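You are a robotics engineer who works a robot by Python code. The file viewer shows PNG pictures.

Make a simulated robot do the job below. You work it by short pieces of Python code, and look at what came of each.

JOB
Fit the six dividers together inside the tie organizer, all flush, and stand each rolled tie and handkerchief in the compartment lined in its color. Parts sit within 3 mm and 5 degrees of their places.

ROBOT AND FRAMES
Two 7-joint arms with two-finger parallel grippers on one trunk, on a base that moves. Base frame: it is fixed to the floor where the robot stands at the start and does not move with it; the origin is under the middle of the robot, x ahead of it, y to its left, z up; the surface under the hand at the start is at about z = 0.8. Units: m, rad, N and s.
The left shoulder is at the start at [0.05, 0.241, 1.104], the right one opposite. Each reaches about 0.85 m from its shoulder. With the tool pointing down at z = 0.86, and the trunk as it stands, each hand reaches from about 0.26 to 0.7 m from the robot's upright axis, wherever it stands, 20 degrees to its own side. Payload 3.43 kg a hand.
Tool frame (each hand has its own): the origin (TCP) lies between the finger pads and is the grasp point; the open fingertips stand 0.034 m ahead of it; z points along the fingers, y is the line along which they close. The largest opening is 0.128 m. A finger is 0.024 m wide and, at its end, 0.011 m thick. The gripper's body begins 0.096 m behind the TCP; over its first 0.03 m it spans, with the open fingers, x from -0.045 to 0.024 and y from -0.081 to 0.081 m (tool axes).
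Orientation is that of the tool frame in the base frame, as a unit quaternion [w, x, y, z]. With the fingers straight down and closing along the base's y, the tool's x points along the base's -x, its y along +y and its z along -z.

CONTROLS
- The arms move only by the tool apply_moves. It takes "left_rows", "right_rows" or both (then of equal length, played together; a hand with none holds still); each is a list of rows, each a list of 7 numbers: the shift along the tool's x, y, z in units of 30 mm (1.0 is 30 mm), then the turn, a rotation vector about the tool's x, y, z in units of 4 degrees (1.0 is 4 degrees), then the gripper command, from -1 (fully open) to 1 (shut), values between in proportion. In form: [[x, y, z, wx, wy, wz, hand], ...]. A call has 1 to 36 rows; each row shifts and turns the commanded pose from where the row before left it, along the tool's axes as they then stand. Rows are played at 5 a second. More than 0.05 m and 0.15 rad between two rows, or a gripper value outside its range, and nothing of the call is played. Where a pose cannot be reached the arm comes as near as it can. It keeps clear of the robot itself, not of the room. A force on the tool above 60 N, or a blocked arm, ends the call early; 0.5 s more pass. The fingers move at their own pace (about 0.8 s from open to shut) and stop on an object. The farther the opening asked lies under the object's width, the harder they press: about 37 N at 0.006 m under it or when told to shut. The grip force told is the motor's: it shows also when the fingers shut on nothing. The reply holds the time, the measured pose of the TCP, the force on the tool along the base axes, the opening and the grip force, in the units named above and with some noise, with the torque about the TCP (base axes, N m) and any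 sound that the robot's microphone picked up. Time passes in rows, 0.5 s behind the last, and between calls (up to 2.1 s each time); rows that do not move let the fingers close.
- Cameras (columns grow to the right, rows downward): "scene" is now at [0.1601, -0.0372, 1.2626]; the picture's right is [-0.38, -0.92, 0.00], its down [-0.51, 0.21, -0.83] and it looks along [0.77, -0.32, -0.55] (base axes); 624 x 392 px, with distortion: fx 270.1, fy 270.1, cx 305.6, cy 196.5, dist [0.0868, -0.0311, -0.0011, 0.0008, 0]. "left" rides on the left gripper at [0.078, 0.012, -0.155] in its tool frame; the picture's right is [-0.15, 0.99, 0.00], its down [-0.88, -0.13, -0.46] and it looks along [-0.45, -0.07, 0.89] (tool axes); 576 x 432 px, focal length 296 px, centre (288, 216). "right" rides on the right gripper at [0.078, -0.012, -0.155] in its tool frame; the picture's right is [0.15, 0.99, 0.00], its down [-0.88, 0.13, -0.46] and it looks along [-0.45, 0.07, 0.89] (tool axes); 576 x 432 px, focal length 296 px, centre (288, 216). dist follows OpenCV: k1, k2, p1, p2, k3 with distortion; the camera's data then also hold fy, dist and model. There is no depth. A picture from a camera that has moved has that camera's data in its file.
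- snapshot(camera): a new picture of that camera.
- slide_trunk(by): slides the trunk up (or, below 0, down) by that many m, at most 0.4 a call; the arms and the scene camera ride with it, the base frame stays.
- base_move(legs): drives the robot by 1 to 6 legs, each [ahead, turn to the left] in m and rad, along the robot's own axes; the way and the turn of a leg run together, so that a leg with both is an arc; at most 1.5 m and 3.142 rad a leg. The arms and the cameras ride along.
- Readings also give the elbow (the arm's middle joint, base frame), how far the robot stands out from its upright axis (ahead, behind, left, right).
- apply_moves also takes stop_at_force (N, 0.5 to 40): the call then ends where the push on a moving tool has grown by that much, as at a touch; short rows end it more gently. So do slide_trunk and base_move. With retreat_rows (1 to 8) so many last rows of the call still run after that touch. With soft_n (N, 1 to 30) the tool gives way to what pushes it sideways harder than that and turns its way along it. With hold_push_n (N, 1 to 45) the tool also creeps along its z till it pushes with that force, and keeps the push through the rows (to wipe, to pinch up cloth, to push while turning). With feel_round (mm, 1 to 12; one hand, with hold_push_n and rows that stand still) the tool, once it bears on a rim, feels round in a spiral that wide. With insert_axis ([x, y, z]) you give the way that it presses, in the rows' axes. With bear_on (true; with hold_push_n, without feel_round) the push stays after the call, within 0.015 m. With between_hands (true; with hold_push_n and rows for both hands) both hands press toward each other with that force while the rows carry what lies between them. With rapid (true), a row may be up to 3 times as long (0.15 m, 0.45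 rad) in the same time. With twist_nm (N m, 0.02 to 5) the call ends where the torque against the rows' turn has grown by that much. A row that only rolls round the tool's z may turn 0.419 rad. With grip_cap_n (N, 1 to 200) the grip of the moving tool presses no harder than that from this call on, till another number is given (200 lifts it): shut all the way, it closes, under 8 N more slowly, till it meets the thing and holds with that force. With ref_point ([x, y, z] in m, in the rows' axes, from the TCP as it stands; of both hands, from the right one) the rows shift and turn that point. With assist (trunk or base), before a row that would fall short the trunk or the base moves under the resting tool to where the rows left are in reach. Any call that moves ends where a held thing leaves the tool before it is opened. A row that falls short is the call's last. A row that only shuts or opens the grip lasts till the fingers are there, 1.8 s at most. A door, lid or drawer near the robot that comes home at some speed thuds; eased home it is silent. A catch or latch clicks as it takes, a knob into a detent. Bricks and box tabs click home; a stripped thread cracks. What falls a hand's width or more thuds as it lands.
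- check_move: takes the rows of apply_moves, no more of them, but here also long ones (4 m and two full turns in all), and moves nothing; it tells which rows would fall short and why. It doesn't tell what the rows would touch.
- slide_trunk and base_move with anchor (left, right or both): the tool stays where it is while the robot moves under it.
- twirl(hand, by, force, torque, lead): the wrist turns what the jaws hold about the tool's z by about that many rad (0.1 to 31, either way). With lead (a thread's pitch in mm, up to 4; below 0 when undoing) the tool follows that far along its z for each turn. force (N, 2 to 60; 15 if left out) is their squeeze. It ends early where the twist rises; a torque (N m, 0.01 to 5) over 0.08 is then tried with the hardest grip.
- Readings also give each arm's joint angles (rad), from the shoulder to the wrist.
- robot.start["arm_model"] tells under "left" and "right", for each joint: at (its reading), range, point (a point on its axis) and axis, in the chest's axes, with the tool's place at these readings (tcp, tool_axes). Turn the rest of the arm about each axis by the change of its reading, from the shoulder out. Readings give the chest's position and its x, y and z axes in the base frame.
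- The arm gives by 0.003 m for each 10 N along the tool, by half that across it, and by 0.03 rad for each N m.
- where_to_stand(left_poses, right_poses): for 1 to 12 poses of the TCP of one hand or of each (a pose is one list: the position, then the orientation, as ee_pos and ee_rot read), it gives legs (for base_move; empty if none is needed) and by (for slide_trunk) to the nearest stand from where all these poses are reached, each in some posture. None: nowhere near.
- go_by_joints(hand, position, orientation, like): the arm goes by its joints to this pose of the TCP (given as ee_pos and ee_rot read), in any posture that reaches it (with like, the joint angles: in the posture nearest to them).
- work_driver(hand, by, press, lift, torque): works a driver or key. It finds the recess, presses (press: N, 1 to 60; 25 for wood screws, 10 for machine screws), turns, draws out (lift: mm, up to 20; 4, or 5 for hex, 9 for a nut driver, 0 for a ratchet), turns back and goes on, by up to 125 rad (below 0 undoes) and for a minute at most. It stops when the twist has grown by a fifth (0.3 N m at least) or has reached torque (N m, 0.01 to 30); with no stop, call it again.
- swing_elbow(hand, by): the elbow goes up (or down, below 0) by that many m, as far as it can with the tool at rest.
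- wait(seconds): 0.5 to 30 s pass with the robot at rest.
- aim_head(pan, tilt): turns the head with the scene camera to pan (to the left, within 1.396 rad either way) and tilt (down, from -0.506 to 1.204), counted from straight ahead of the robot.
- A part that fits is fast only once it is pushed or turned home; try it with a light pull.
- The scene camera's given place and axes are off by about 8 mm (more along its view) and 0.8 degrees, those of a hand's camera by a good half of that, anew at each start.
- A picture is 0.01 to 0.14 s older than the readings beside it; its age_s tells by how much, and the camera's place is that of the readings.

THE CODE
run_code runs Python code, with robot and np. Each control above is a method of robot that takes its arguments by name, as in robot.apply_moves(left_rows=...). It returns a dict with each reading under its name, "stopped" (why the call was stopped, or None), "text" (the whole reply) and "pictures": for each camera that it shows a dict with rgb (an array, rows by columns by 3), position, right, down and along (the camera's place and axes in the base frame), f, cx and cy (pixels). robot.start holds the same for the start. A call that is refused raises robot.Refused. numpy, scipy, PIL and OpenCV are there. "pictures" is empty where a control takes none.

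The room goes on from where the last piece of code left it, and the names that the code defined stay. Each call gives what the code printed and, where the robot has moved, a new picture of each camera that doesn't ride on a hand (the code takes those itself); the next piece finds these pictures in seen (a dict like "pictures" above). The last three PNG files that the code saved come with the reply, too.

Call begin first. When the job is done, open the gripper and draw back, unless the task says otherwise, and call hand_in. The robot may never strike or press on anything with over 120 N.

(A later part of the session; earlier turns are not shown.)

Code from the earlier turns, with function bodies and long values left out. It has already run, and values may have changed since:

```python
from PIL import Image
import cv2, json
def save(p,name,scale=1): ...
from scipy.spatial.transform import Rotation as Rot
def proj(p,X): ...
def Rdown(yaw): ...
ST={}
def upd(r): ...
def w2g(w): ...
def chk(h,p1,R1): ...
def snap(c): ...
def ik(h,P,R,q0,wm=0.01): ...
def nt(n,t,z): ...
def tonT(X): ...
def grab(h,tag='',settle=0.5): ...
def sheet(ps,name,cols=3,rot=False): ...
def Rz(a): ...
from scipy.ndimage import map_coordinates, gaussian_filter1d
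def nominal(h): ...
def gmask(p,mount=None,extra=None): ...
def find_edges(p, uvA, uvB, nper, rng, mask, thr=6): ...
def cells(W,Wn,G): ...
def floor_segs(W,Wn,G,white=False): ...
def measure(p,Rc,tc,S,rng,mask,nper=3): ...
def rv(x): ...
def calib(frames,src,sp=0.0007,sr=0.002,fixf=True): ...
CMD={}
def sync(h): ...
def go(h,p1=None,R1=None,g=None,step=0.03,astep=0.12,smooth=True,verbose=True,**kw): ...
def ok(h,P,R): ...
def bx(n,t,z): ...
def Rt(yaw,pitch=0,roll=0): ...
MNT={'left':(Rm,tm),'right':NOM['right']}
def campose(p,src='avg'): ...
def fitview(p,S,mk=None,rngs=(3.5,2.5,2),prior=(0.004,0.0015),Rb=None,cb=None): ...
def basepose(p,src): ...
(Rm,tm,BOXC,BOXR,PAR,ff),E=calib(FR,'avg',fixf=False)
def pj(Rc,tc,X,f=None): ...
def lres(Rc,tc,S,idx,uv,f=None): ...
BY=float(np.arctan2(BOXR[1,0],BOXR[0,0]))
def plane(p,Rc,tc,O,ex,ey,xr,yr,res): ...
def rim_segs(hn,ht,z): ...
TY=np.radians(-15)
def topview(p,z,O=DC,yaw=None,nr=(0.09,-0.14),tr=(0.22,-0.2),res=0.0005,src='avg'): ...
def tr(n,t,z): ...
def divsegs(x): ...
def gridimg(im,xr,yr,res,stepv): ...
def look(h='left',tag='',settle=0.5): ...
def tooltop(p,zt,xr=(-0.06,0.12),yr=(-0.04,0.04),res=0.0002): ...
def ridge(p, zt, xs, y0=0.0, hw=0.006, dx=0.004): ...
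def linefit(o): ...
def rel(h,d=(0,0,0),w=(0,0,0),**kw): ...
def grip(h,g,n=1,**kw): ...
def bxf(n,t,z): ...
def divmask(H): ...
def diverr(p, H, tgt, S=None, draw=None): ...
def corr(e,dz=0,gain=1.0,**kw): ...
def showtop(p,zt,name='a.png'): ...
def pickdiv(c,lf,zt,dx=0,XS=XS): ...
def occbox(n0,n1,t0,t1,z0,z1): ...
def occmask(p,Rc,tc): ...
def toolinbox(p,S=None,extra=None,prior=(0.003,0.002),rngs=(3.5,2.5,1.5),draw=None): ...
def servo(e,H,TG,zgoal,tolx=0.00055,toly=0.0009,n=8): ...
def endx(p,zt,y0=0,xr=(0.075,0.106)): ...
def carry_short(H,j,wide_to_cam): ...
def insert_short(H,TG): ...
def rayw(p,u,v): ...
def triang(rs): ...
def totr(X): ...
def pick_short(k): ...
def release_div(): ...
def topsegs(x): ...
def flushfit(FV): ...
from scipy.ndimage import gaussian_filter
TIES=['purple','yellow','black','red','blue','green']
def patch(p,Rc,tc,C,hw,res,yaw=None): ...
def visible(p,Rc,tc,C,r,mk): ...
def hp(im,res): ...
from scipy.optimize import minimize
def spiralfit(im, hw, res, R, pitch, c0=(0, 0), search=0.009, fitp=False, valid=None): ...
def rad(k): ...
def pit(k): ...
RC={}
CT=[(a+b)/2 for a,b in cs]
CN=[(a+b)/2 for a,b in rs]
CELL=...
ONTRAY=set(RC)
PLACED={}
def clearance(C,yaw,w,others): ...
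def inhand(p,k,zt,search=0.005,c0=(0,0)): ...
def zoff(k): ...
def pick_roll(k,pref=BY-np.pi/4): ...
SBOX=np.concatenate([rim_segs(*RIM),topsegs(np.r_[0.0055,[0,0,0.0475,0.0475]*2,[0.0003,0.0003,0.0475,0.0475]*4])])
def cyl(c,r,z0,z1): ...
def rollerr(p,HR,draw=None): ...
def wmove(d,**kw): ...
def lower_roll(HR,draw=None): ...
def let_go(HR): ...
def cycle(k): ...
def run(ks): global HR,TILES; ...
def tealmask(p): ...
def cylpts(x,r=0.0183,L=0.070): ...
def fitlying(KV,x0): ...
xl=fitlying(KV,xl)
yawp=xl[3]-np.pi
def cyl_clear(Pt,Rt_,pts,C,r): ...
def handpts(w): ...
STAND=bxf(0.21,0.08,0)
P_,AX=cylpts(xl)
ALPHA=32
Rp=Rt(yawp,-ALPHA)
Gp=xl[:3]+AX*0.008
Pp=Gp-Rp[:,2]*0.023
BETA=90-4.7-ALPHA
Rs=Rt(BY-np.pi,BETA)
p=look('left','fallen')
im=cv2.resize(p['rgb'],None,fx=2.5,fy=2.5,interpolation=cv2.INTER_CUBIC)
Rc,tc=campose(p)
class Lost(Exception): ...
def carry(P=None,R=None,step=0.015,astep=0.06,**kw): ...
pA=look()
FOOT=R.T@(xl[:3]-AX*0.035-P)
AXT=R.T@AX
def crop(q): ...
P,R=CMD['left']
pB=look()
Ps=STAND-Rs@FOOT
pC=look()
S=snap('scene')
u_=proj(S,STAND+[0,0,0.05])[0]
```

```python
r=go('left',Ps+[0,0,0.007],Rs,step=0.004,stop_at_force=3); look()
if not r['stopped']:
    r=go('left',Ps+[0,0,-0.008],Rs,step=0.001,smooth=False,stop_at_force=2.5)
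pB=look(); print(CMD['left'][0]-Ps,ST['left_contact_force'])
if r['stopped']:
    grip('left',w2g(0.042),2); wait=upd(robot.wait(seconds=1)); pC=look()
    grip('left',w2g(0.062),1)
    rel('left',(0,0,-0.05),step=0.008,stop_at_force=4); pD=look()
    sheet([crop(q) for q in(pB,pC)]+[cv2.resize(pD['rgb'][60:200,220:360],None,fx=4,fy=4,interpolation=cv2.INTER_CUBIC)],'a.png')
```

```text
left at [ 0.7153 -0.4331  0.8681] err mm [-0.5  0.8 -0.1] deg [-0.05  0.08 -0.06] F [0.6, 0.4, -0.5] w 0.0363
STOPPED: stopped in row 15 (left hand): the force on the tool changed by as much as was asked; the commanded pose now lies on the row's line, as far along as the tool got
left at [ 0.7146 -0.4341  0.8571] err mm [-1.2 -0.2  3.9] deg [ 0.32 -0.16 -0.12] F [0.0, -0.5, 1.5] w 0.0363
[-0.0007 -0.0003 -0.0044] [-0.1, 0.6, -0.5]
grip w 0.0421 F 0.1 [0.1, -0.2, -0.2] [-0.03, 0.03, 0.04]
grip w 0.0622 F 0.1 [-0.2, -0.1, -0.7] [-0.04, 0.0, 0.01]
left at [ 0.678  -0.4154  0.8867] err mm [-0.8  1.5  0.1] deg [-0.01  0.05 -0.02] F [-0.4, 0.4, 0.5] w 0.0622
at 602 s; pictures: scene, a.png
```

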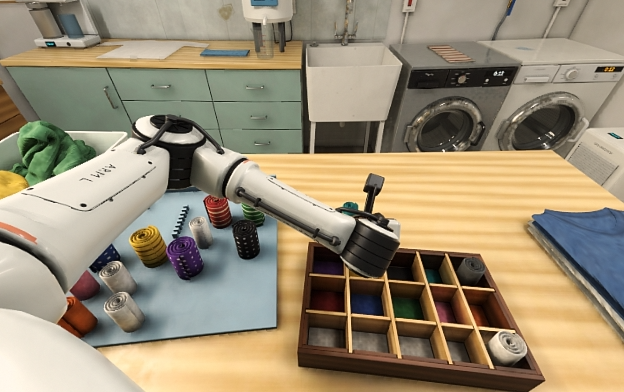

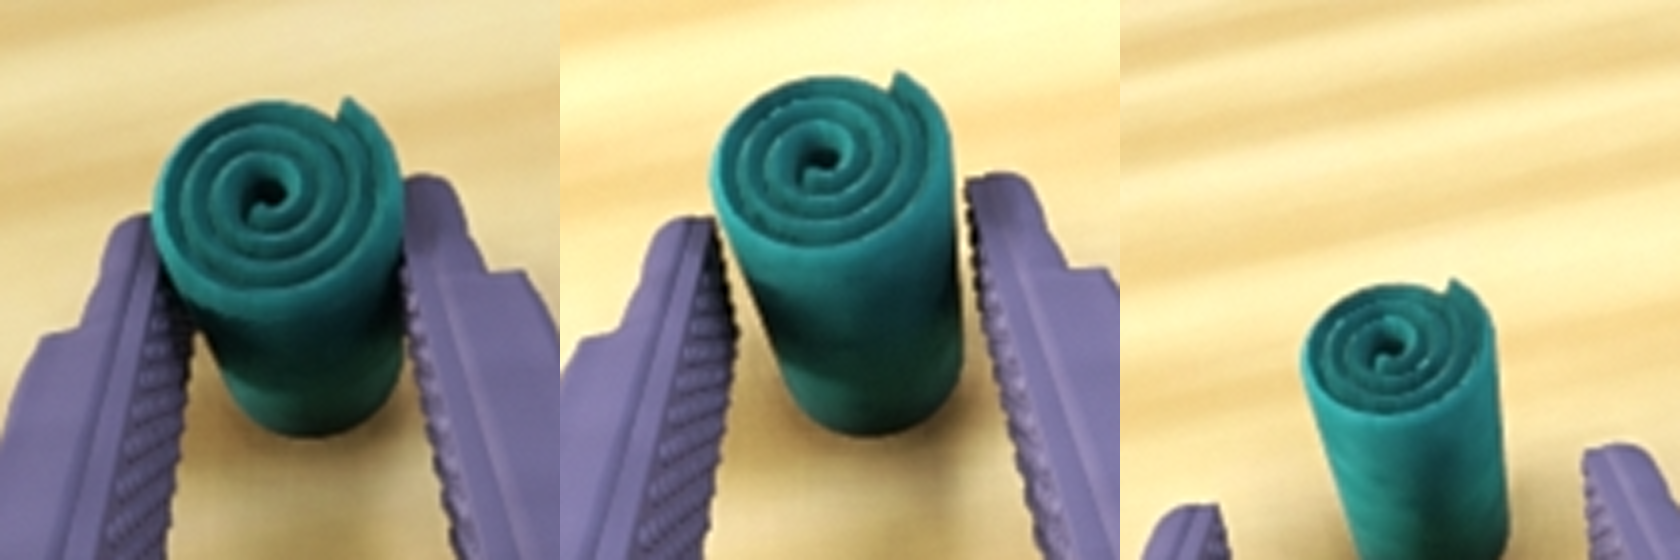

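```python
P,R=CMD['left']; go('left',P+[0,0,0.06],R,verbose=False)
go('left',np.r_[STAND[:2],0.97],Rdown(BY-np.radians(120)),verbose=False)
yaw=BY-np.pi/4; R=Rdown(yaw)
go('left',np.r_[STAND[:2],0.95],R,g=w2g(0.054),verbose=False); look()
go('left',np.r_[STAND[:2],0.8755+0.048],R,step=0.015,verbose=False); p=look(); TILES=[]
zt=CMD['left'][0][2]-0.8755; c,q=inhand(p,'teal',zt,0.010)
RC['teal']=CMD['left'][0]+CMD['left'][1]@[c[0],c[1],zt]; RC['teal'][2]=0.8755; print(RC['teal'])
r=rel('left',(c[0],c[1],zt-0.014),step=0.005,stop_at_force=4,verbose=False)
p=look(); zt=CMD['left'][0][2]-0.8755; c,q=inhand(p,'teal',zt,0.003)
grip('left',w2g(0.043),1); grip('left',1.0,2)
p=look(); zt=CMD['left'][0][2]-0.8755; c,q=inhand(p,'teal',zt,0.003)
carry(CMD['left'][0]+[0,0,0.004],step=0.004); p=look(); c,q=inhand(p,'teal',zt,0.003)
P0,R0_=CMD['left']; ref=p
def shuttle(n,step):
    for i in range(n):
        carry(P0+BOXR@[0,-0.14,0],R0_,step=step); carry(P0,R0_,step=step)
        p=grab('left',settle=0); inhand(p,'teal',zt,0.003); print('   ',ST['left_grip_width'],ST['left_grip_force'])
shuttle(4,0.028)
sheet([cv2.resize(t,(300,300),interpolation=cv2.INTER_AREA) for t in TILES],'a.png',cols=4)
```

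```text
roll in tool mm [-2.3  3.1] q 0.43 zt 48.4
[ 0.7375 -0.4427  0.8755]
  roll in tool mm [-1.1  2.1] q 0.43 zt 12.8
grip w 0.0429 F 0.0 [0.5, -1.0, -0.1] [-0.02, 0.03, 0.0]
grip w 0.0369 F 36.6 [-0.3, 0.3, 2.3] [-0.01, 0.02, -0.03]
  roll in tool mm [ 1.3 -0.1] q 0.38 zt 14.8
  roll in tool mm [-1.2  0.4] q 0.37 zt 14.8
  roll in tool mm [ 1.2 -0.1] q 0.37 zt 14.8
    0.0369 36.9
  roll in tool mm [ 1. -0.] q 0.38 zt 14.8
    0.0369 36.7
  roll in tool mm [ 1.  -0.1] q 0.36 zt 14.8
    0.0369 36.4
  roll in tool mm [ 0.9 -0.1] q 0.39 zt 14.8
    0.0369 36.6
at 630 s; pictures: scene, a.png
```

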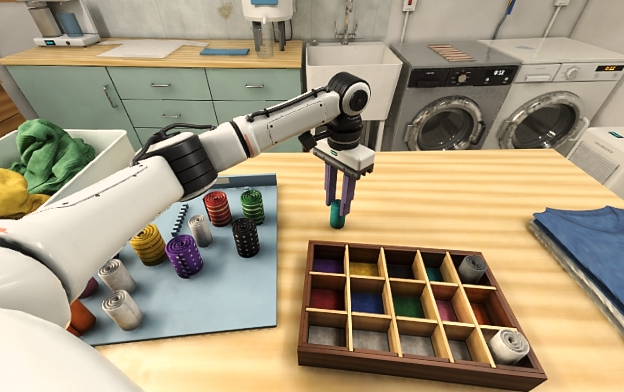

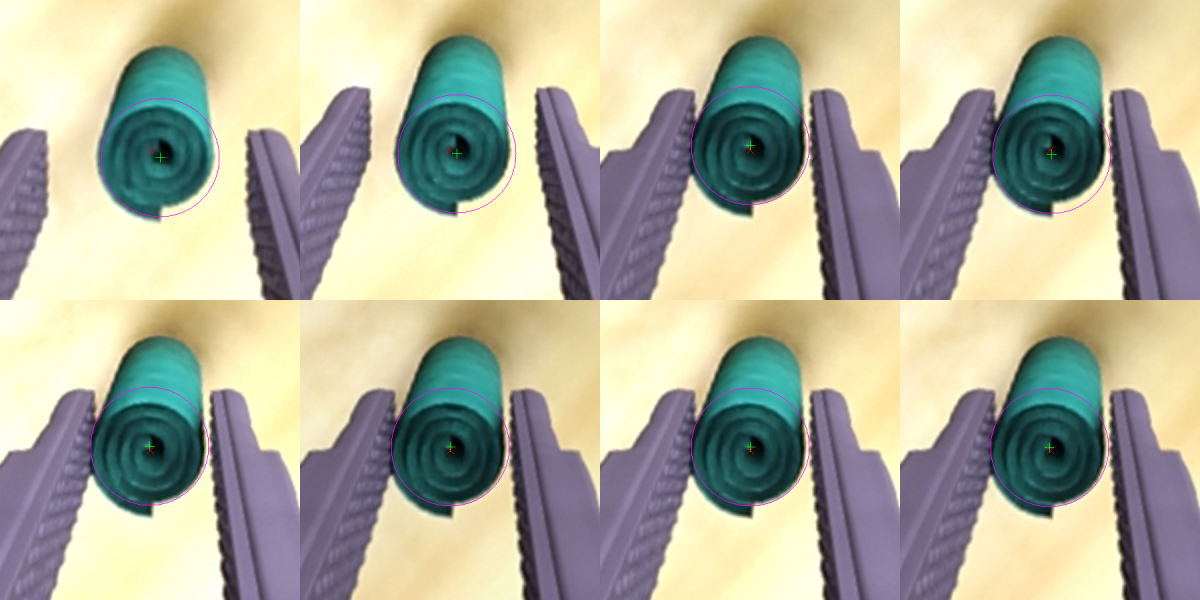

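```python
def lower_roll(HR,draw=None,zc=None):
    k=HR['k']; i,j=CELL[k]; T=bxf(CN[i],CT[j],0); wo=2*rad(k)+0.011
    others=[(X,rad(o)+0.003) for o,X in PLACED.items()]
    cand=[(min(clearance(T,BY+np.radians(d),wo,others),0.012)-abs(d+45)*0.00002,d) for d in range(-140,31,5)]
    yaw=BY+np.radians(max(cand)[1]); R=Rdown(yaw); print('place',k,'yaw',max(cand)[1],'clearance mm',round(clearance(T,yaw,wo,others)*1e3,1))
    Pt=T-R@[HR['c'][0],HR['c'][1],HR['zt']+HR['h']]
    zc=0.887+0.014+HR['zt']+HR['h']
    assert ok('left',[Pt[0],Pt[1],zc],R)
    P,R0=CMD['left']
    if P[2]<zc-0.004: carry([P[0],P[1],zc],R0,step=0.012)
    carry([Pt[0],Pt[1],zc],R,step=0.018); look()
    assert ST['left_grip_width']>2*rad(k)-0.004
    carry(Pt+[0,0,0.056],R,step=0.008,stop_at_force=4)
    p=look(); c,q=inhand(p,k,HR['zt'],0.003)
    assert ST['left_grip_width']>2*rad(k)-0.004
    e=rollerr(p,HR,draw)
    r=wmove([-e[0],-e[1],0.008-e[2]],step=0.005,stop_at_force=4); assert not r['stopped']
    p=look(); e=rollerr(p,HR)
    for it in range(3):
        if np.hypot(e[0],e[1])<0.0009: break
        wmove([-e[0]*0.55,-e[1]*0.55,0]); p=look(); e=rollerr(p,HR)
    r=wmove([0,0,-e[2]-0.004],step=0.001,smooth=False,stop_at_force=2.5)
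    p=look(); e=rollerr(p,HR); print('  F',ST['left_contact_force']); c,q=inhand(p,k,HR['zt'],0.003)
    return e
HR=dict(k='teal',c=np.array([0.0003,0.0]),zt=0.014,h=0.0705); TILES=[]
look()
e=lower_roll(HR)
if abs(e[2])<0.003 and np.hypot(e[0],e[1])<0.002: let_go(HR)
sheet(TILES,'a.png',cols=3)
```

```text
place teal yaw -55 clearance mm 12.0
  roll in tool mm [-1.7  0.3] q 0.50 zt 14.0
  boxfit 74 74 0.19 d [-0.09 -0.03 -0.  ] [ 0.2 -0.4 -0. ]
  foot err n,t,z mm [ 0.6  0.7 58.5] tilt 0.24
  boxfit 71 71 0.21 d [-0.04 -0.02 -0.02] [ 0.1  0.  -0.7]
  foot err n,t,z mm [0.2 0.9 7.2] tilt 0.25
STOPPED: stopped in row 5 (left hand): the force on the tool changed by as much as was asked; the commanded pose now lies on the row's line, as far along as the tool got
  boxfit 72 72 0.21 d [ 0.04 -0.04 -0.01] [-0.3  0.5  0.6]
  foot err n,t,z mm [-0.2  0.8  4.5] tilt 0.23
  F [-0.3, 0.3, 0.1]
  roll in tool mm [-1.6  0.4] q 0.49 zt 14.0
at 644 s; pictures: scene, a.png
```

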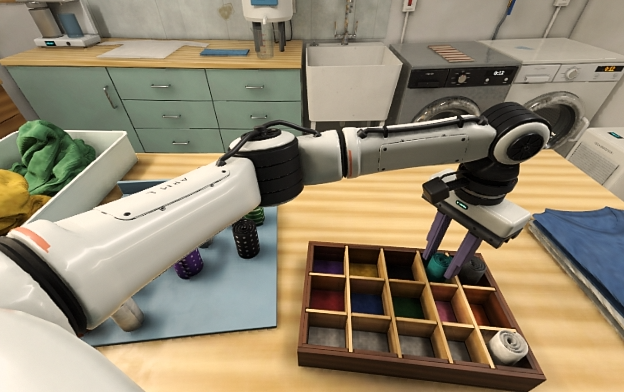

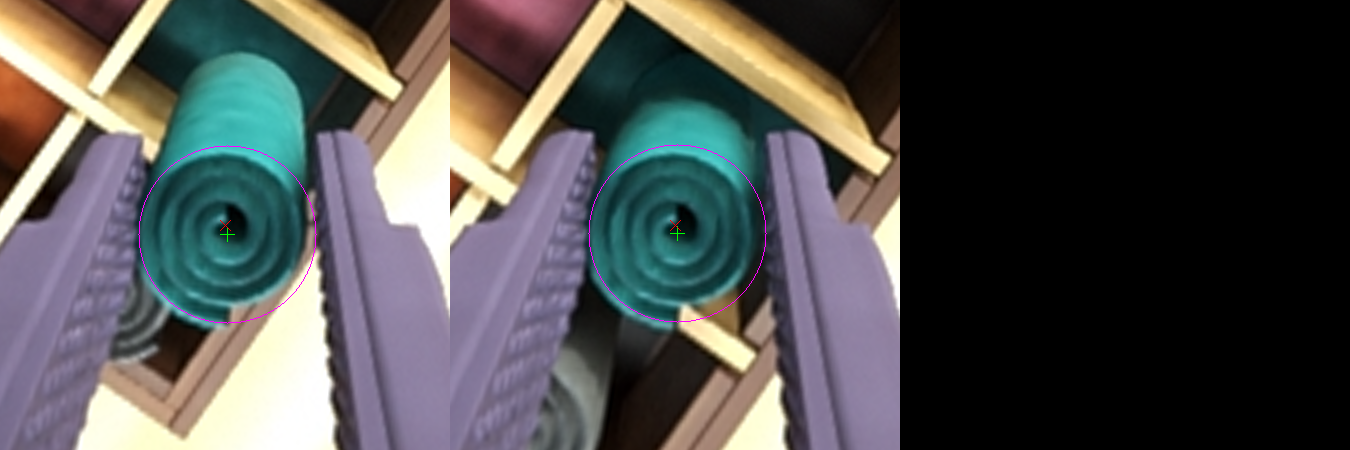

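```python
r=wmove([0,0,-0.008],step=0.001,smooth=False,stop_at_force=3.5); print(r['stopped'])
p=look(); e=rollerr(p,HR); print('  F',ST['left_contact_force'],ST['left_torque']); TILES=[]; c,q=inhand(p,'teal',HR['zt'],0.003)
save(p,'a.png',2)
```

```text
STOPPED: stopped in row 4 (left hand): the force on the tool changed by as much as was asked; the commanded pose now lies on the row's line, as far along as the tool got
stopped in row 4 (left hand): the force on the tool changed by as much as was asked; the commanded pose now lies on the row's line, as far along as the tool got
  boxfit 71 71 0.21 d [ 0.04 -0.05 -0.01] [-0.3  0.4  0.6]
  foot err n,t,z mm [-0.3  0.8  4.5] tilt 0.23
  F [-0.2, 0.5, 0.1] [0.0, -0.04, 0.01]
  roll in tool mm [-1.6  0.4] q 0.49 zt 14.0
at 646 s; pictures: scene, a.png
```

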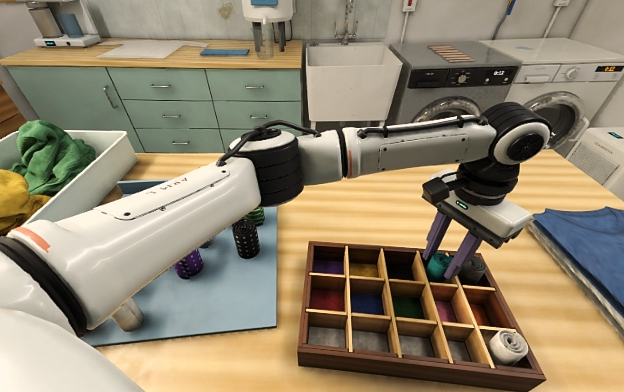

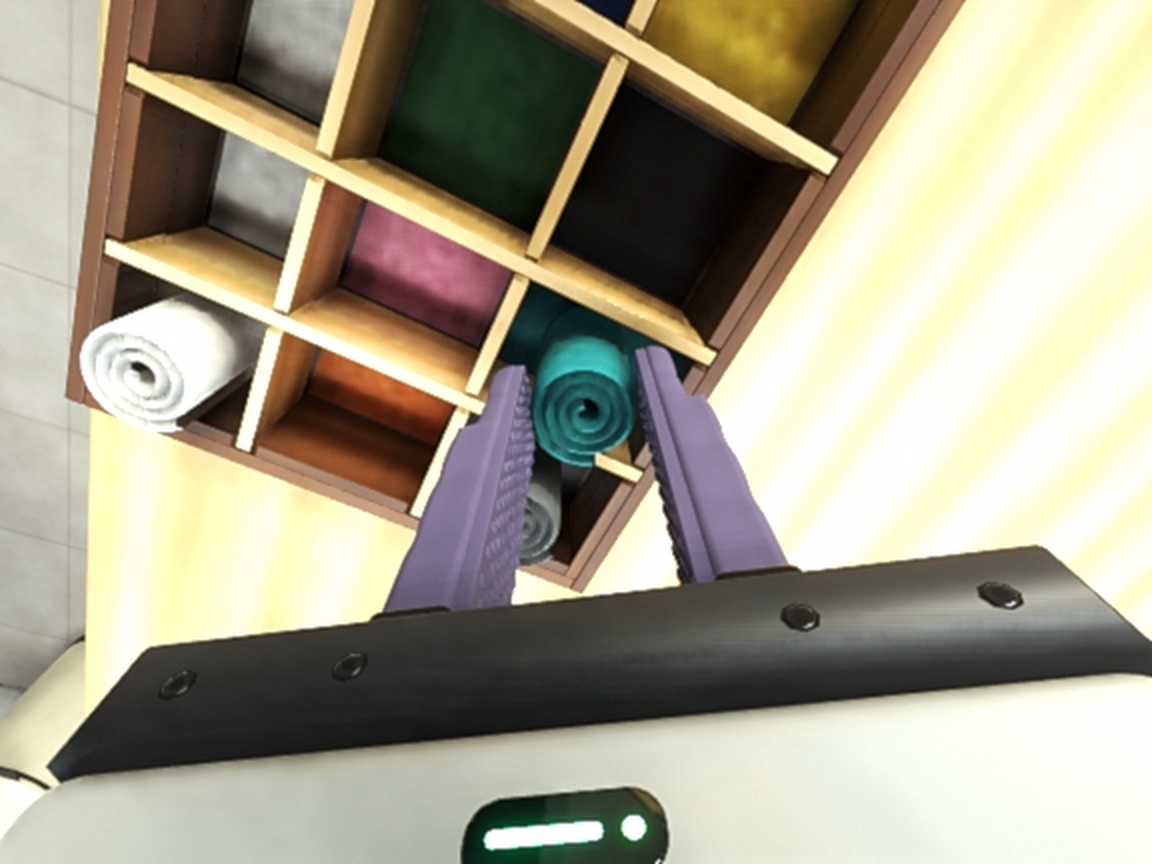

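```python
TILES=[]; c,q=inhand(p,'teal',0.0185,0.003,c0=(-0.003,0))
HR.update(c=np.array([-0.0035,0.0002]),zt=0.0185)
wmove([0,0,0.005]); p=look(); e=rollerr(p,HR)
for it in range(4):
    if np.hypot(e[0],e[1])<0.0009: break
    gn=0.8 if it==0 else 0.55
    wmove([-e[0]*gn,-e[1]*gn,0]); p=look(); e=rollerr(p,HR)
r=wmove([0,0,-e[2]-0.004],step=0.001,smooth=False,stop_at_force=2.5)
p=look(); e=rollerr(p,HR)
if abs(e[2])<0.003 and np.hypot(e[0],e[1])<0.002: let_go(HR)
# straight-down look at it
def overhead(C,z=None,yaw=None,dist=0.20):
    yaw=BY-np.pi/4 if yaw is None else yaw
    R=Rdown(yaw); P=np.r_[C[:2],C[2]+dist]-R@MNT['left'][1]
    return P,R
P,R=overhead(bxf(CN[0],CT[3],0.0705),dist=0.225); go('left',P,R,verbose=False); p=look(); toolinbox(p,SBOX)
TILES.append(gridimg(plane(p,p['Rcb'],p['tcb'],[CN[0],CT[3],0.0705],[0,1,0],[1,0,0],(0.045,-0.045+1e-9),(0.045,-0.045+1e-9),0.0002),(0.045,-0.045),(0.045,-0.045),0.0002,0.02))
sheet(TILES,'a.png',cols=3)
```

```text
roll in tool mm [-3.7  0.1] q 0.50 zt 18.5
  boxfit 73 73 0.2 d [-0.01  0.    0.  ] [-0.4  0.7  0.7]
  foot err n,t,z mm [ 2.1 -2.1  5. ] tilt 0.26
  boxfit 70 70 0.19 d [-0.   -0.03  0.  ] [-0.3  0.6  0.4]
  foot err n,t,z mm [ 1.  -1.1  4.8] tilt 0.26
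  boxfit 71 71 0.2 d [ 0.   -0.03  0.02] [0.3 0.1 0.2]
  foot err n,t,z mm [ 0.9 -0.1  4.7] tilt 0.25
  boxfit 67 67 0.21 d [ 0.02 -0.05  0.01] [1.2 0.7 0.2]
  foot err n,t,z mm [-0.1 -0.2  4.5] tilt 0.24
STOPPED: stopped in row 6 (left hand): the force on the tool changed by as much as was asked; the commanded pose now lies on the row's line, as far along as the tool got
  boxfit 64 64 0.22 d [-0.   -0.13 -0.04] [-0.3  1.1  0.1]
  foot err n,t,z mm [-1.5  0.6 -0.1] tilt 0.25
grip w 0.0468 F 0.0 [0.7, 0.5, 0.1] [0.0, 0.01, 0.03]
  boxfit 78 78 0.17 d [-0.04 -0.01  0.04] [0.1 0.2 0.1]
  roll in tool mm [-3.6  0.9] q 0.52 zt 55.9
  placed teal off centre mm [-0.6  0.7]
  boxfit 48 48 0.17 d [ 0.02 -0.03  0.02] [-0.2 -0.2 -0.5]
at 658 s; pictures: scene, a.png
```

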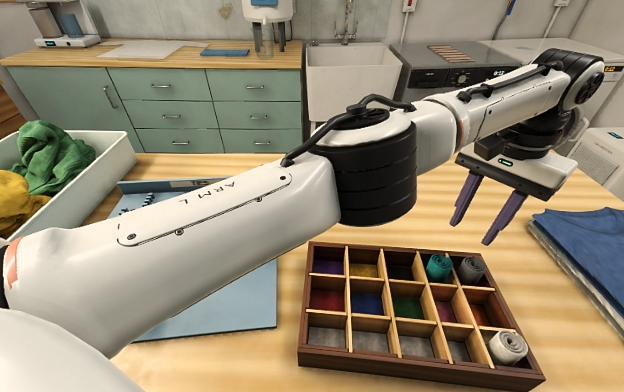

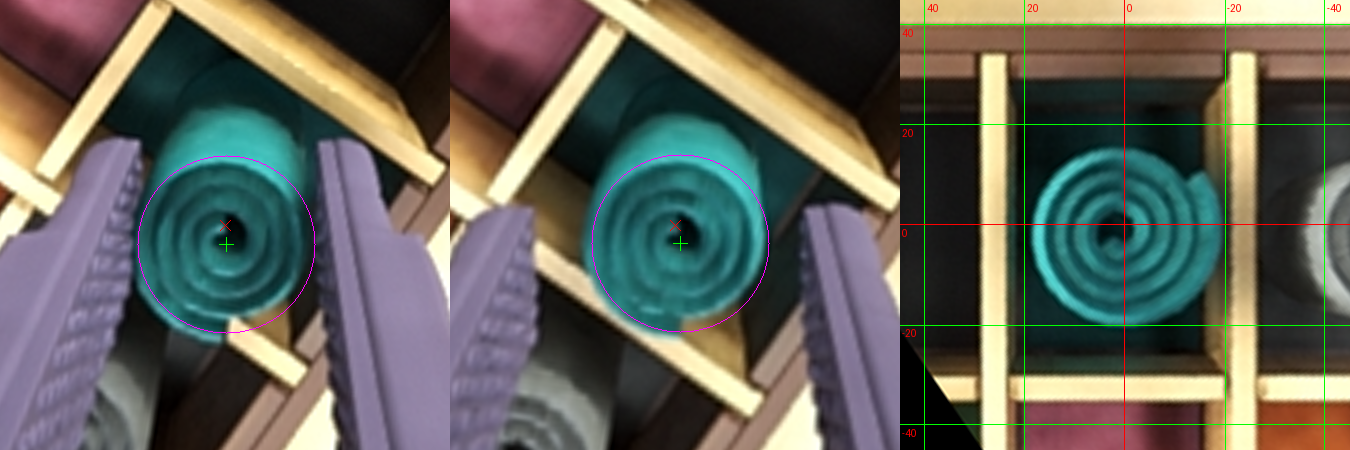

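```python
def outline(im,hw,res,k,search=0.004):
    Re=0.0287 if k in TIES else 0.0203; pt=pit(k)
    f=np.sqrt(im.astype(float)+8); f=np.stack([gaussian_filter(f[...,c],0.0003/res) for c in range(3)],-1)
    ga=-np.gradient(f,axis=0); gb=-np.gradient(f,axis=1)
    u=np.linspace(0.03,0.97,72)
    def score(x):
        th=x[2]-2*np.pi*u; r=Re+x[3]*1e-3-pt*u
        I=[(hw-(x[0]*1e-3+r*np.cos(th)))/res,(hw-(x[1]*1e-3+r*np.sin(th)))/res]
        g=np.stack([map_coordinates(ga[...,c],I,order=1)*np.cos(th)+map_coordinates(gb[...,c],I,order=1)*np.sin(th) for c in range(3)],1)
        return np.mean(np.sqrt(np.linalg.norm(g,axis=1)))
    gs=np.arange(-search*1e3,search*1e3+.01,0.8)
    best=sorted(((score([a,b,t,0]),a,b,t) for a in gs for b in gs for t in np.arange(0,6.28,0.35)),reverse=True)[:4]
    rs_=[minimize(lambda x:-score(x),[a,b,t,0],method='Nelder-Mead',options=dict(xatol=0.01,fatol=1e-5,initial_simplex=np.array([a,b,t,0])+np.vstack([np.zeros(4),np.diag([.4,.4,.15,.3])]))) for _,a,b,t in best]
    x=min(rs_,key=lambda s:s.fun).x
    vis=cv2.resize((255*(im/255)**(0.6 if k=='black' else 1)).astype(np.uint8),None,fx=1,fy=1)
    th=x[2]-2*np.pi*u; r=Re+x[3]*1e-3-pt*u
    for a,b in zip(x[0]*1e-3+r*np.cos(th),x[1]*1e-3+r*np.sin(th)): cv2.circle(vis,(int(round((hw-b)/res)),int(round((hw-a)/res))),1,(255,0,255),-1)
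    cv2.drawMarker(vis,(int(round((hw-x[1]*1e-3)/res)),int(round((hw-x[0]*1e-3)/res))),(0,255,0),cv2.MARKER_CROSS,12)
    cv2.drawMarker(vis,(int(hw/res),int(hw/res)),(255,0,0),cv2.MARKER_TILTED_CROSS,8)
    return x,vis
def topdown_box(p,k):
    i,j=CELL[k]; h=0.0755 if k in TIES else 0.0705
    im=plane(p,p['Rcb'],p['tcb'],[CN[i],CT[j],h],[0,1,0],[1,0,0],(0.04,-0.04+1e-9),(0.04,-0.04+1e-9),0.00025)
    x,vis=outline(im,0.04,0.00025,k); c,_,q,_=spiralfit(im,0.04,0.00025,rad(k),pit(k),search=0.003)
    return x,c*1e3,q,vis
x,c,q,vis=topdown_box(p,'teal'); print('teal',x,c,q); vs=[vis]
go('left',bxf(0.08,0.1,0.17),Rdown(BY),verbose=False)
RC2={}
for k in['black','green','red','purple','yellow','blue']:
    P,R=overhead(RC[k],yaw=TY-np.radians(20),dist=0.22)
    if not ok('left',P,R): continue
    go('left',P,R,verbose=False); look(); go('left',P,R,verbose=False); p=look()
    Rc,tc=campose(p); im=patch(p,Rc,tc,RC[k],0.04,0.00025); x,vis=outline(im,0.04,0.00025,k); vs.append(vis)
    c,_,q,_=spiralfit(im,0.04,0.00025,rad(k),pit(k),search=0.003)
    RC2[k]=RC[k]+Rz(TY)@[x[0]*1e-3,x[1]*1e-3,0]; print(k,x.round(2),(c*1e3).round(1),round(q,2))
sheet(vs,'a.png',cols=4)
```

```text
teal [-1.2097  0.7851  5.2623  0.212 ] [-1.1638  1.6034] 0.606098187346715
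black [ 0.74 -0.93  1.22 -0.1 ] [1.3 0.7] 0.41
green [-0.9   1.68  4.07  0.23] [-0.9  3.5] 0.47
red [ 0.02 -1.85  1.39 -0.27] [0.3 0. ] 0.47
purple [-1.16 -1.14  3.39  0.24] [-0.9  0.3] 0.58
yellow [ 0.2  -1.16  4.92 -0.71] [ 0. -0.] 0.57
blue [-0.04 -2.26  2.6   0.01] [ 0.3 -0.6] 0.58
at 679 s; pictures: scene, a.png
```

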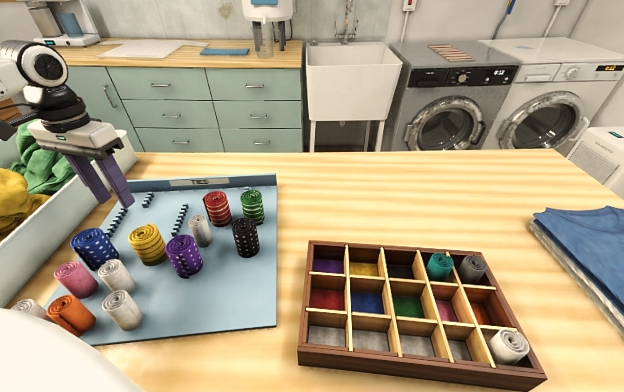

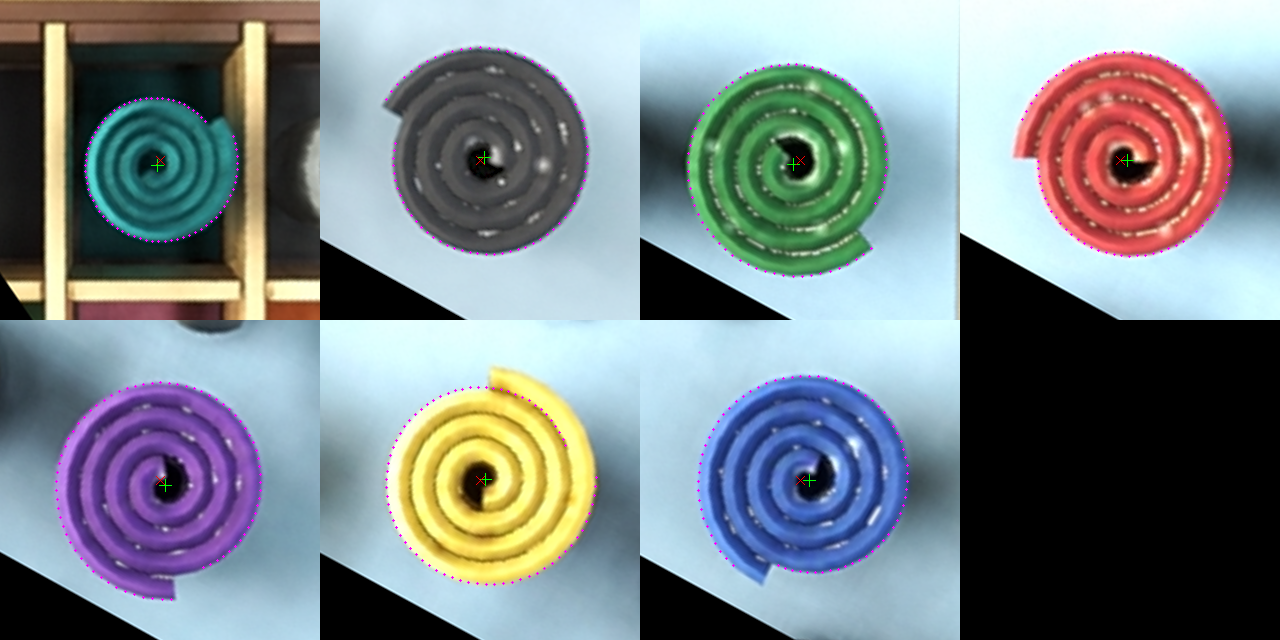

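```python
for k in ONTRAY:
    RC[k]=RC2[k] if k in RC2 else RC[k]+Rz(TY)@[0,-0.0006,0]
def zoff(k): return 0.0095 if k in TIES else 0.014
def pick_roll(k,pref=BY-np.pi/4):
    C=RC[k]; w=2*rad(k)+0.018
    others=[(RC[o],rad(o)+0.003) for o in ONTRAY if o!=k]
    cand=[(min(clearance(C,pref+np.radians(d),w,others),0.014)-abs(d)*0.00003,d) for d in range(-80,91,5)]
    yaw=pref+np.radians(max(cand)[1]); R=Rdown(yaw)
    print(k,'yaw',np.degrees(yaw).round(0),'clearance mm',round(clearance(C,yaw,w,others)*1e3,1))
    assert ok('left',np.r_[C[:2],0.97],R)
    go('left',np.r_[C[:2],0.97],R,g=w2g(w),step=0.035,verbose=False); look()
    go('left',C+[0,0,0.046],R,step=0.02,verbose=False)
    def both(p,search):
        zt=CMD['left'][0][2]-C[2]; ex=(CMD['left'][1].T@(C-CMD['left'][0]))[:2]
        c,q=inhand(p,k,zt,search,(ex[0],-ex[1])); print('      expected',(ex*1e3).round(1))
        assert np.linalg.norm(c-ex)<0.0045
        wq=0.4 if q>0.45 else 0.15
        return zt,wq*c+(1-wq)*ex
    zt,c=both(look(),0.003)
    r=rel('left',(c[0],c[1],zt-zoff(k)),step=0.005,stop_at_force=4,verbose=False); assert not r['stopped']
    zt,c=both(look(),0.002)
    if np.abs(c).max()>0.0018 or abs(zt-zoff(k))>0.0018:
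        rel('left',(c[0]*0.6,c[1]*0.6,(zt-zoff(k))*0.7),verbose=False); zt,c=both(look(),0.002)
    grip('left',w2g(2*rad(k)+0.009),1); grip('left',1.0,2)
    p=look(); zt=(zt+CMD['left'][0][2]-C[2])/2
    HR=dict(k=k,c=np.array([c[0],0.0]),zt=zt,h=C[2]-0.8095)
    P,R=CMD['left']; carry([P[0],P[1],0.887+0.014+zt+HR['h']],Rdown(yaw),step=0.012)
    p=look(); inhand(p,k,zt,0.002); print('  w',ST['left_grip_width'],ST['left_grip_force'],'held at',(HR['c']*1e3).round(1))
    assert ST['left_grip_width']>2*rad(k)-0.004
    ONTRAY.discard(k)
    return HR
def cycle(k):
    global HR
    HR=pick_roll(k)
    e=lower_roll(HR)
    if abs(e[2])>0.003 or np.hypot(e[0],e[1])>0.002:
        print('HOLD: check before release'); return HR,False
    let_go(HR); return HR,True
run(['w2','orange'])
```

```text
w2 yaw -71.0 clearance mm 17.1
  roll in tool mm [-1.9  0.3] q 0.59 zt 47.8
      expected [-2.   0.5]
  roll in tool mm [ 2.8 -0.4] q 0.59 zt 12.1
      expected [ 2.5 -1. ]
  roll in tool mm [ 0.9 -0.3] q 0.59 zt 15.2
      expected [ 0.7 -0.1]
grip w 0.0451 F 0.1 [0.7, 0.2, 0.8] [0.03, -0.04, 0.04]
grip w 0.0367 F 37.0 [0.2, 0.0, -0.3] [0.01, 0.01, 0.0]
  roll in tool mm [0.6 0.5] q 0.48 zt 15.2
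  w 0.0367 36.7 held at [0.8 0. ]
place w2 yaw -55 clearance mm 12.0
NOT OK left hand would fall short: row 3, 4 (row 3: joint 4 at its end (1 is at the shoulder); short by 0.031 m and 0.017 rad; another posture of the arm reaches the last pose; with assist the robot looks for a place from which the rows are in reach)
Traceback (most recent call last):
  File "code72", line 40, in <module>
    run(['w2','orange'])
    ~~~^^^^^^^^^^^^^^^^^
  File "code57", line 7, in run
    HR,good=cycle(k)
            ~~~~~^^^
  File "code72", line 36, in cycle
    e=lower_roll(HR)
  File "code68", line 9, in lower_roll
    assert ok('left',[Pt[0],Pt[1],zc],R)
           ~~^^^^^^^^^^^^^^^^^^^^^^^^^^^
AssertionError
at 692 s; pictures: scene, a.png
```

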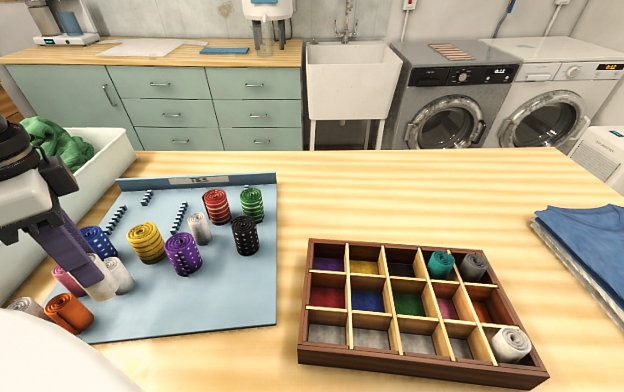

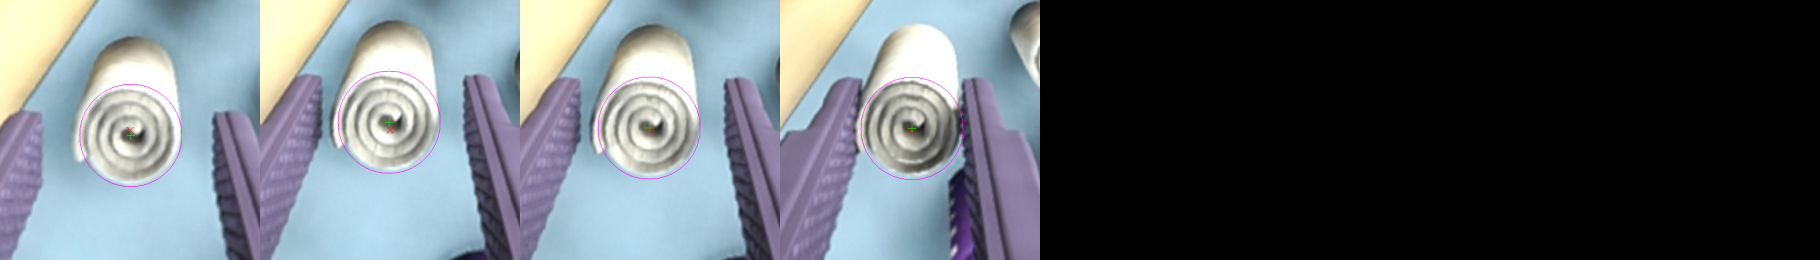

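```python
SH=np.array([0.417,0.007]); VIA=np.array([0.685,-0.14])
def needvia(A,B):
    s=np.linspace(0,1,30)[:,None]; d=np.linalg.norm(A[:2]+(B[:2]-A[:2])*s-SH,axis=1)
    return d.min()<0.245 and d.min()<min(d[0],d[-1])-0.004
def midR(R0,R1,f): return R0@rv(Rot.from_matrix(R0.T@R1).as_rotvec()*f)
_lower=lower_roll; _pick=pick_roll
def lower_roll(HR,draw=None):
    i,j=CELL[HR['k']]; P,R=CMD['left']
    if needvia(P,bxf(CN[i],CT[j],0)):
        V=np.r_[VIA,0.887+0.014+HR['zt']+HR['h']]; Rv=midR(R,Rdown(BY-np.pi/4),0.5); assert ok('left',V,Rv); carry(V,Rv,step=0.018)
    return _lower(HR,draw)
def pick_roll(k):
    P,R=CMD['left']
    if needvia(P,RC[k]): go('left',np.r_[VIA,0.975],Rdown(BY-np.pi/4),step=0.035,verbose=False)
    return _pick(k)
TILES=[]
e=lower_roll(HR)
if abs(e[2])<0.003 and np.hypot(e[0],e[1])<0.002:
    let_go(HR); T0=TILES
    run(['orange'])
```

```text
place w2 yaw -55 clearance mm 12.0
  roll in tool mm [0.3 0.4] q 0.55 zt 15.2
  boxfit 76 78 0.18 d [ 0.09 -0.03  0.01] [0.5 0.1 0.4]
  foot err n,t,z mm [ 0.2  1.8 56.2] tilt 0.21
  boxfit 65 65 0.21 d [ 0.14 -0.02 -0.01] [ 0.2 -0.4  1. ]
  foot err n,t,z mm [-0.6 -0.4  7.4] tilt 0.17
STOPPED: stopped in row 11 (left hand): the force on the tool changed by as much as was asked; the commanded pose now lies on the row's line, as far along as the tool got
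  boxfit 63 63 0.19 d [ 0.06  0.03 -0.05] [ 0.7 -1.   0.9]
  foot err n,t,z mm [ 0.2  0.7 -0.7] tilt 0.34
  F [-0.2, 0.5, 0.1]
  roll in tool mm [0.4 0.4] q 0.54 zt 15.2
grip w 0.047 F 0.0 [1.1, -0.4, 0.2] [0.0, 0.01, 0.03]
  boxfit 74 74 0.17 d [ 0.03  0.03 -0.04] [ 0.5 -0.6  0.8]
  roll in tool mm [1.5 0.5] q 0.57 zt 49.8
  placed w2 off centre mm [0.7 0.6]
orange yaw -71.0 clearance mm 17.0
  roll in tool mm [ 0.6 -0.6] q 0.59 zt 44.8
      expected [ 0.3 -0.5]
  roll in tool mm [-0.1 -0.7] q 0.60 zt 14.3
      expected [ 0.7 -0.5]
grip w 0.0449 F 0.0 [-0.3, -0.9, -0.7] [-0.01, 0.02, 0.02]
grip w 0.0361 F 37.0 [-0.1, 0.2, 0.2] [0.0, 0.03, 0.05]
  roll in tool mm [-0.1  0.6] q 0.48 zt 14.3
  w 0.0361 37.3 held at [0.4 0. ]
place orange yaw -45 clearance mm 13.0
  roll in tool mm [-0.7  0.2] q 0.46 zt 14.3
  boxfit 65 66 0.18 d [ 0.04  0.06 -0.  ] [ 0.6 -0.1  0.6]
  foot err n,t,z mm [ 0.3  1.6 55.3] tilt 0.51
  boxfit 57 57 0.23 d [ 0.11 -0.    0.01] [-0.6  0.4  0.1]
  foot err n,t,z mm [-0.7 -0.   9.6] tilt 0.53
STOPPED: stopped in row 13 (left hand): the force on the tool changed by as much as was asked; the commanded pose now lies on the row's line, as far along as the tool got
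  boxfit 56 56 0.25 d [ 0.1   0.01 -0.07] [-0.1 -0.   0.1]
  foot err n,t,z mm [-0.5 -0.  -0. ] tilt 0.56
  F [-0.3, 0.0, 1.3]
  roll in tool mm [-0.7  0.3] q 0.46 zt 14.3
grip w 0.0468 F 0.1 [0.7, -0.2, 0.6] [-0.01, 0.03, 0.01]
  boxfit 63 65 0.18 d [ 0.08  0.03 -0.08] [0.3 0.  0.2]
  roll in tool mm [0.2 2. ] q 0.53 zt 50.6
  placed orange off centre mm [ 0.9 -0.7]
at 752 s; pictures: scene, a.png
```

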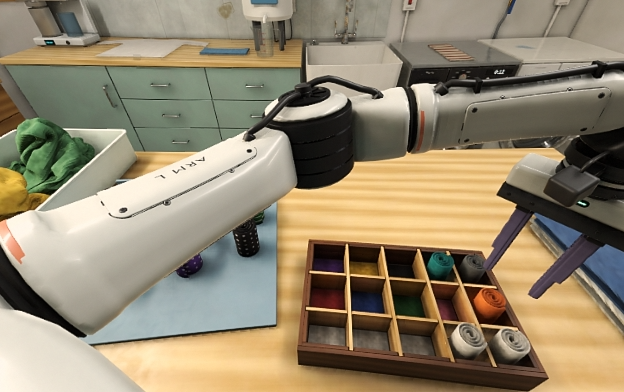

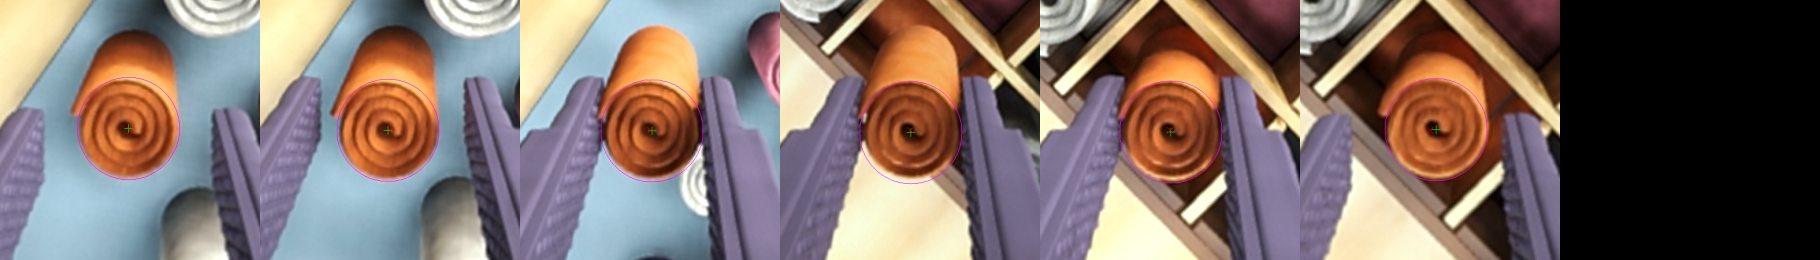

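```python
run(['pink','w4','black'])
```

```text
pink yaw -56.0 clearance mm 15.8
  roll in tool mm [ 0.5 -1.4] q 0.57 zt 45.8
      expected [ 0.6 -0.9]
  roll in tool mm [-0.3  0.7] q 0.51 zt 15.9
      expected [-0.3  0.6]
  roll in tool mm [ 0.1 -0.7] q 0.53 zt 13.6
      expected [ 0.9 -1. ]
grip w 0.0452 F 0.0 [0.3, -0.4, -0.3] [0.0, -0.03, -0.03]
grip w 0.0371 F 37.4 [-0.1, 0.1, -0.4] [0.02, -0.01, -0.03]
  roll in tool mm [ 0.2 -2.2] q 0.39 zt 13.7
  w 0.0371 36.9 held at [0.6 0. ]
place pink yaw -50 clearance mm 9.1
  roll in tool mm [-0.5  0.2] q 0.50 zt 13.7
  boxfit 72 72 0.15 d [0.02 0.08 0.04] [ 0.9 -0.3 -0.2]
  foot err n,t,z mm [-2.1  0.3 55.5] tilt 0.24
  boxfit 60 60 0.18 d [0.03 0.07 0.08] [0.5 1.  1.1]
  foot err n,t,z mm [-0.1 -1.2  9.3] tilt 0.32
  boxfit 61 61 0.17 d [0.05 0.1  0.08] [ 0.7 -0.2  0.7]
  foot err n,t,z mm [ 0.1 -0.2  9.4] tilt 0.26
STOPPED: stopped in row 12 (left hand): the force on the tool changed by as much as was asked; the commanded pose now lies on the row's line, as far along as the tool got
  boxfit 58 60 0.2 d [0.04 0.06 0.04] [-0.2 -0.2  0.2]
  foot err n,t,z mm [-0.2 -0.2 -0.2] tilt 0.23
  F [-1.1, 0.1, 1.1]
  roll in tool mm [-0.4  0.3] q 0.50 zt 13.7
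grip w 0.047 F 0.1 [-0.8, -0.6, -0.1] [0.03, -0.02, -0.01]
  boxfit 75 75 0.15 d [0.05 0.04 0.1 ] [0.8 0.3 1. ]
  roll in tool mm [0.3 1.4] q 0.51 zt 49.7
  placed pink off centre mm [ 2.1 -0.6]
w4 yaw -71.0 clearance mm 28.5
  roll in tool mm [-0.1  0. ] q 0.60 zt 48.4
      expected [0.7 0.5]
  roll in tool mm [-1.   1.1] q 0.59 zt 12.1
      expected [-1.3  1.2]
  roll in tool mm [-0.2 -0.1] q 0.59 zt 14.0
      expected [-0.6 -0.1]
grip w 0.045 F 0.0 [-0.1, -0.7, 0.1] [0.02, -0.02, -0.02]
grip w 0.037 F 37.0 [-0.6, 0.3, 3.6] [0.0, 0.06, -0.01]
  roll in tool mm [-0.3  0.5] q 0.48 zt 14.2
  w 0.037 37.0 held at [-0.4  0. ]
place w4 yaw -45 clearance mm 13.0
  roll in tool mm [-1.1  0.2] q 0.48 zt 14.2
  boxfit 76 82 0.27 d [-0.05  0.   -0.03] [ 0.6 -0.2  0.2]
  foot err n,t,z mm [ 0.9 -0.4 56.9] tilt 0.32
  boxfit 62 67 0.31 d [ 0.06 -0.04 -0.05] [-0.2 -0.5 -0. ]
  foot err n,t,z mm [-0.8 -1.1  6.9] tilt 0.47
  boxfit 59 67 0.27 d [ 0.05 -0.02 -0.03] [-0.4 -0.7  0.1]
  foot err n,t,z mm [-0.7 -0.1  6.8] tilt 0.41
STOPPED: stopped in row 11 (left hand): the force on the tool changed by as much as was asked; the commanded pose now lies on the row's line, as far along as the tool got
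  boxfit 54 60 0.34 d [0.12 0.07 0.01] [0.1 0.1 2. ]
  foot err n,t,z mm [-0.4 -0.5  0.8] tilt 0.53
  F [-0.2, -0.1, -0.1]
  roll in tool mm [-1.   0.3] q 0.48 zt 14.2
grip w 0.0466 F 0.1 [0.2, -0.1, 0.1] [0.0, -0.03, -0.01]
  boxfit 71 76 0.25 d [ 0.01 -0.01 -0.02] [ 0.  -0.2  1.2]
  roll in tool mm [-0.8  1.3] q 0.52 zt 50.4
  placed w4 off centre mm [ 1.1 -0.5]
black yaw -71.0 clearance mm 34.2
  roll in tool mm [-0.5  3.2] q 0.25 zt 45.9
      expected [0.2 1.5]
  roll in tool mm [-1.2 -0.1] q 0.26 zt 10.2
      expected [ 0.1 -2.1]
  roll in tool mm [-0.5  0.7] q 0.27 zt 11.4
      expected [ 0.  -1.1]
grip w 0.0588 F 0.0 [-0.3, 0.0, -0.6] [-0.02, -0.01, -0.03]
grip w 0.0533 F 36.8 [-0.1, 0.0, 0.7] [0.0, 0.0, 0.03]
  roll in tool mm [ 2.1 -0.1] q 0.27 zt 11.0
  w 0.0533 36.8 held at [-0.  0.]
place black yaw -50 clearance mm 15.2
  roll in tool mm [-1.3  1. ] q 0.31 zt 11.0
  boxfit 71 71 0.15 d [-0.15  0.02 -0.01] [ 0.6  0.5 -0.2]
  foot err n,t,z mm [-0.4 -1.4 56.3] tilt 0.18
  boxfit 59 59 0.21 d [-0.04  0.04  0.02] [0.2 0.9 0.1]
  foot err n,t,z mm [-0.2  0.3  7.7] tilt 0.21
STOPPED: stopped in row 11 (left hand): the force on the tool changed by as much as was asked; the commanded pose now lies on the row's line, as far along as the tool got
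  boxfit 58 58 0.22 d [0.03 0.01 0.04] [0.4 0.  0. ]
  foot err n,t,z mm [-0.4  1.1 -0.9] tilt 0.19
  F [-0.3, 0.3, 0.4]
  roll in tool mm [-1.2  1. ] q 0.31 zt 11.0
grip w 0.0609 F 0.1 [0.6, 0.4, 0.2] [-0.01, 0.03, 0.0]
  boxfit 70 70 0.16 d [-0.04  0.08  0.01] [0.4 0.8 0.2]
  roll in tool mm [0.  0.5] q 0.28 zt 46.4
  placed black off centre mm [1.1 1.2]
at 861 s; pictures: scene, a.png
```

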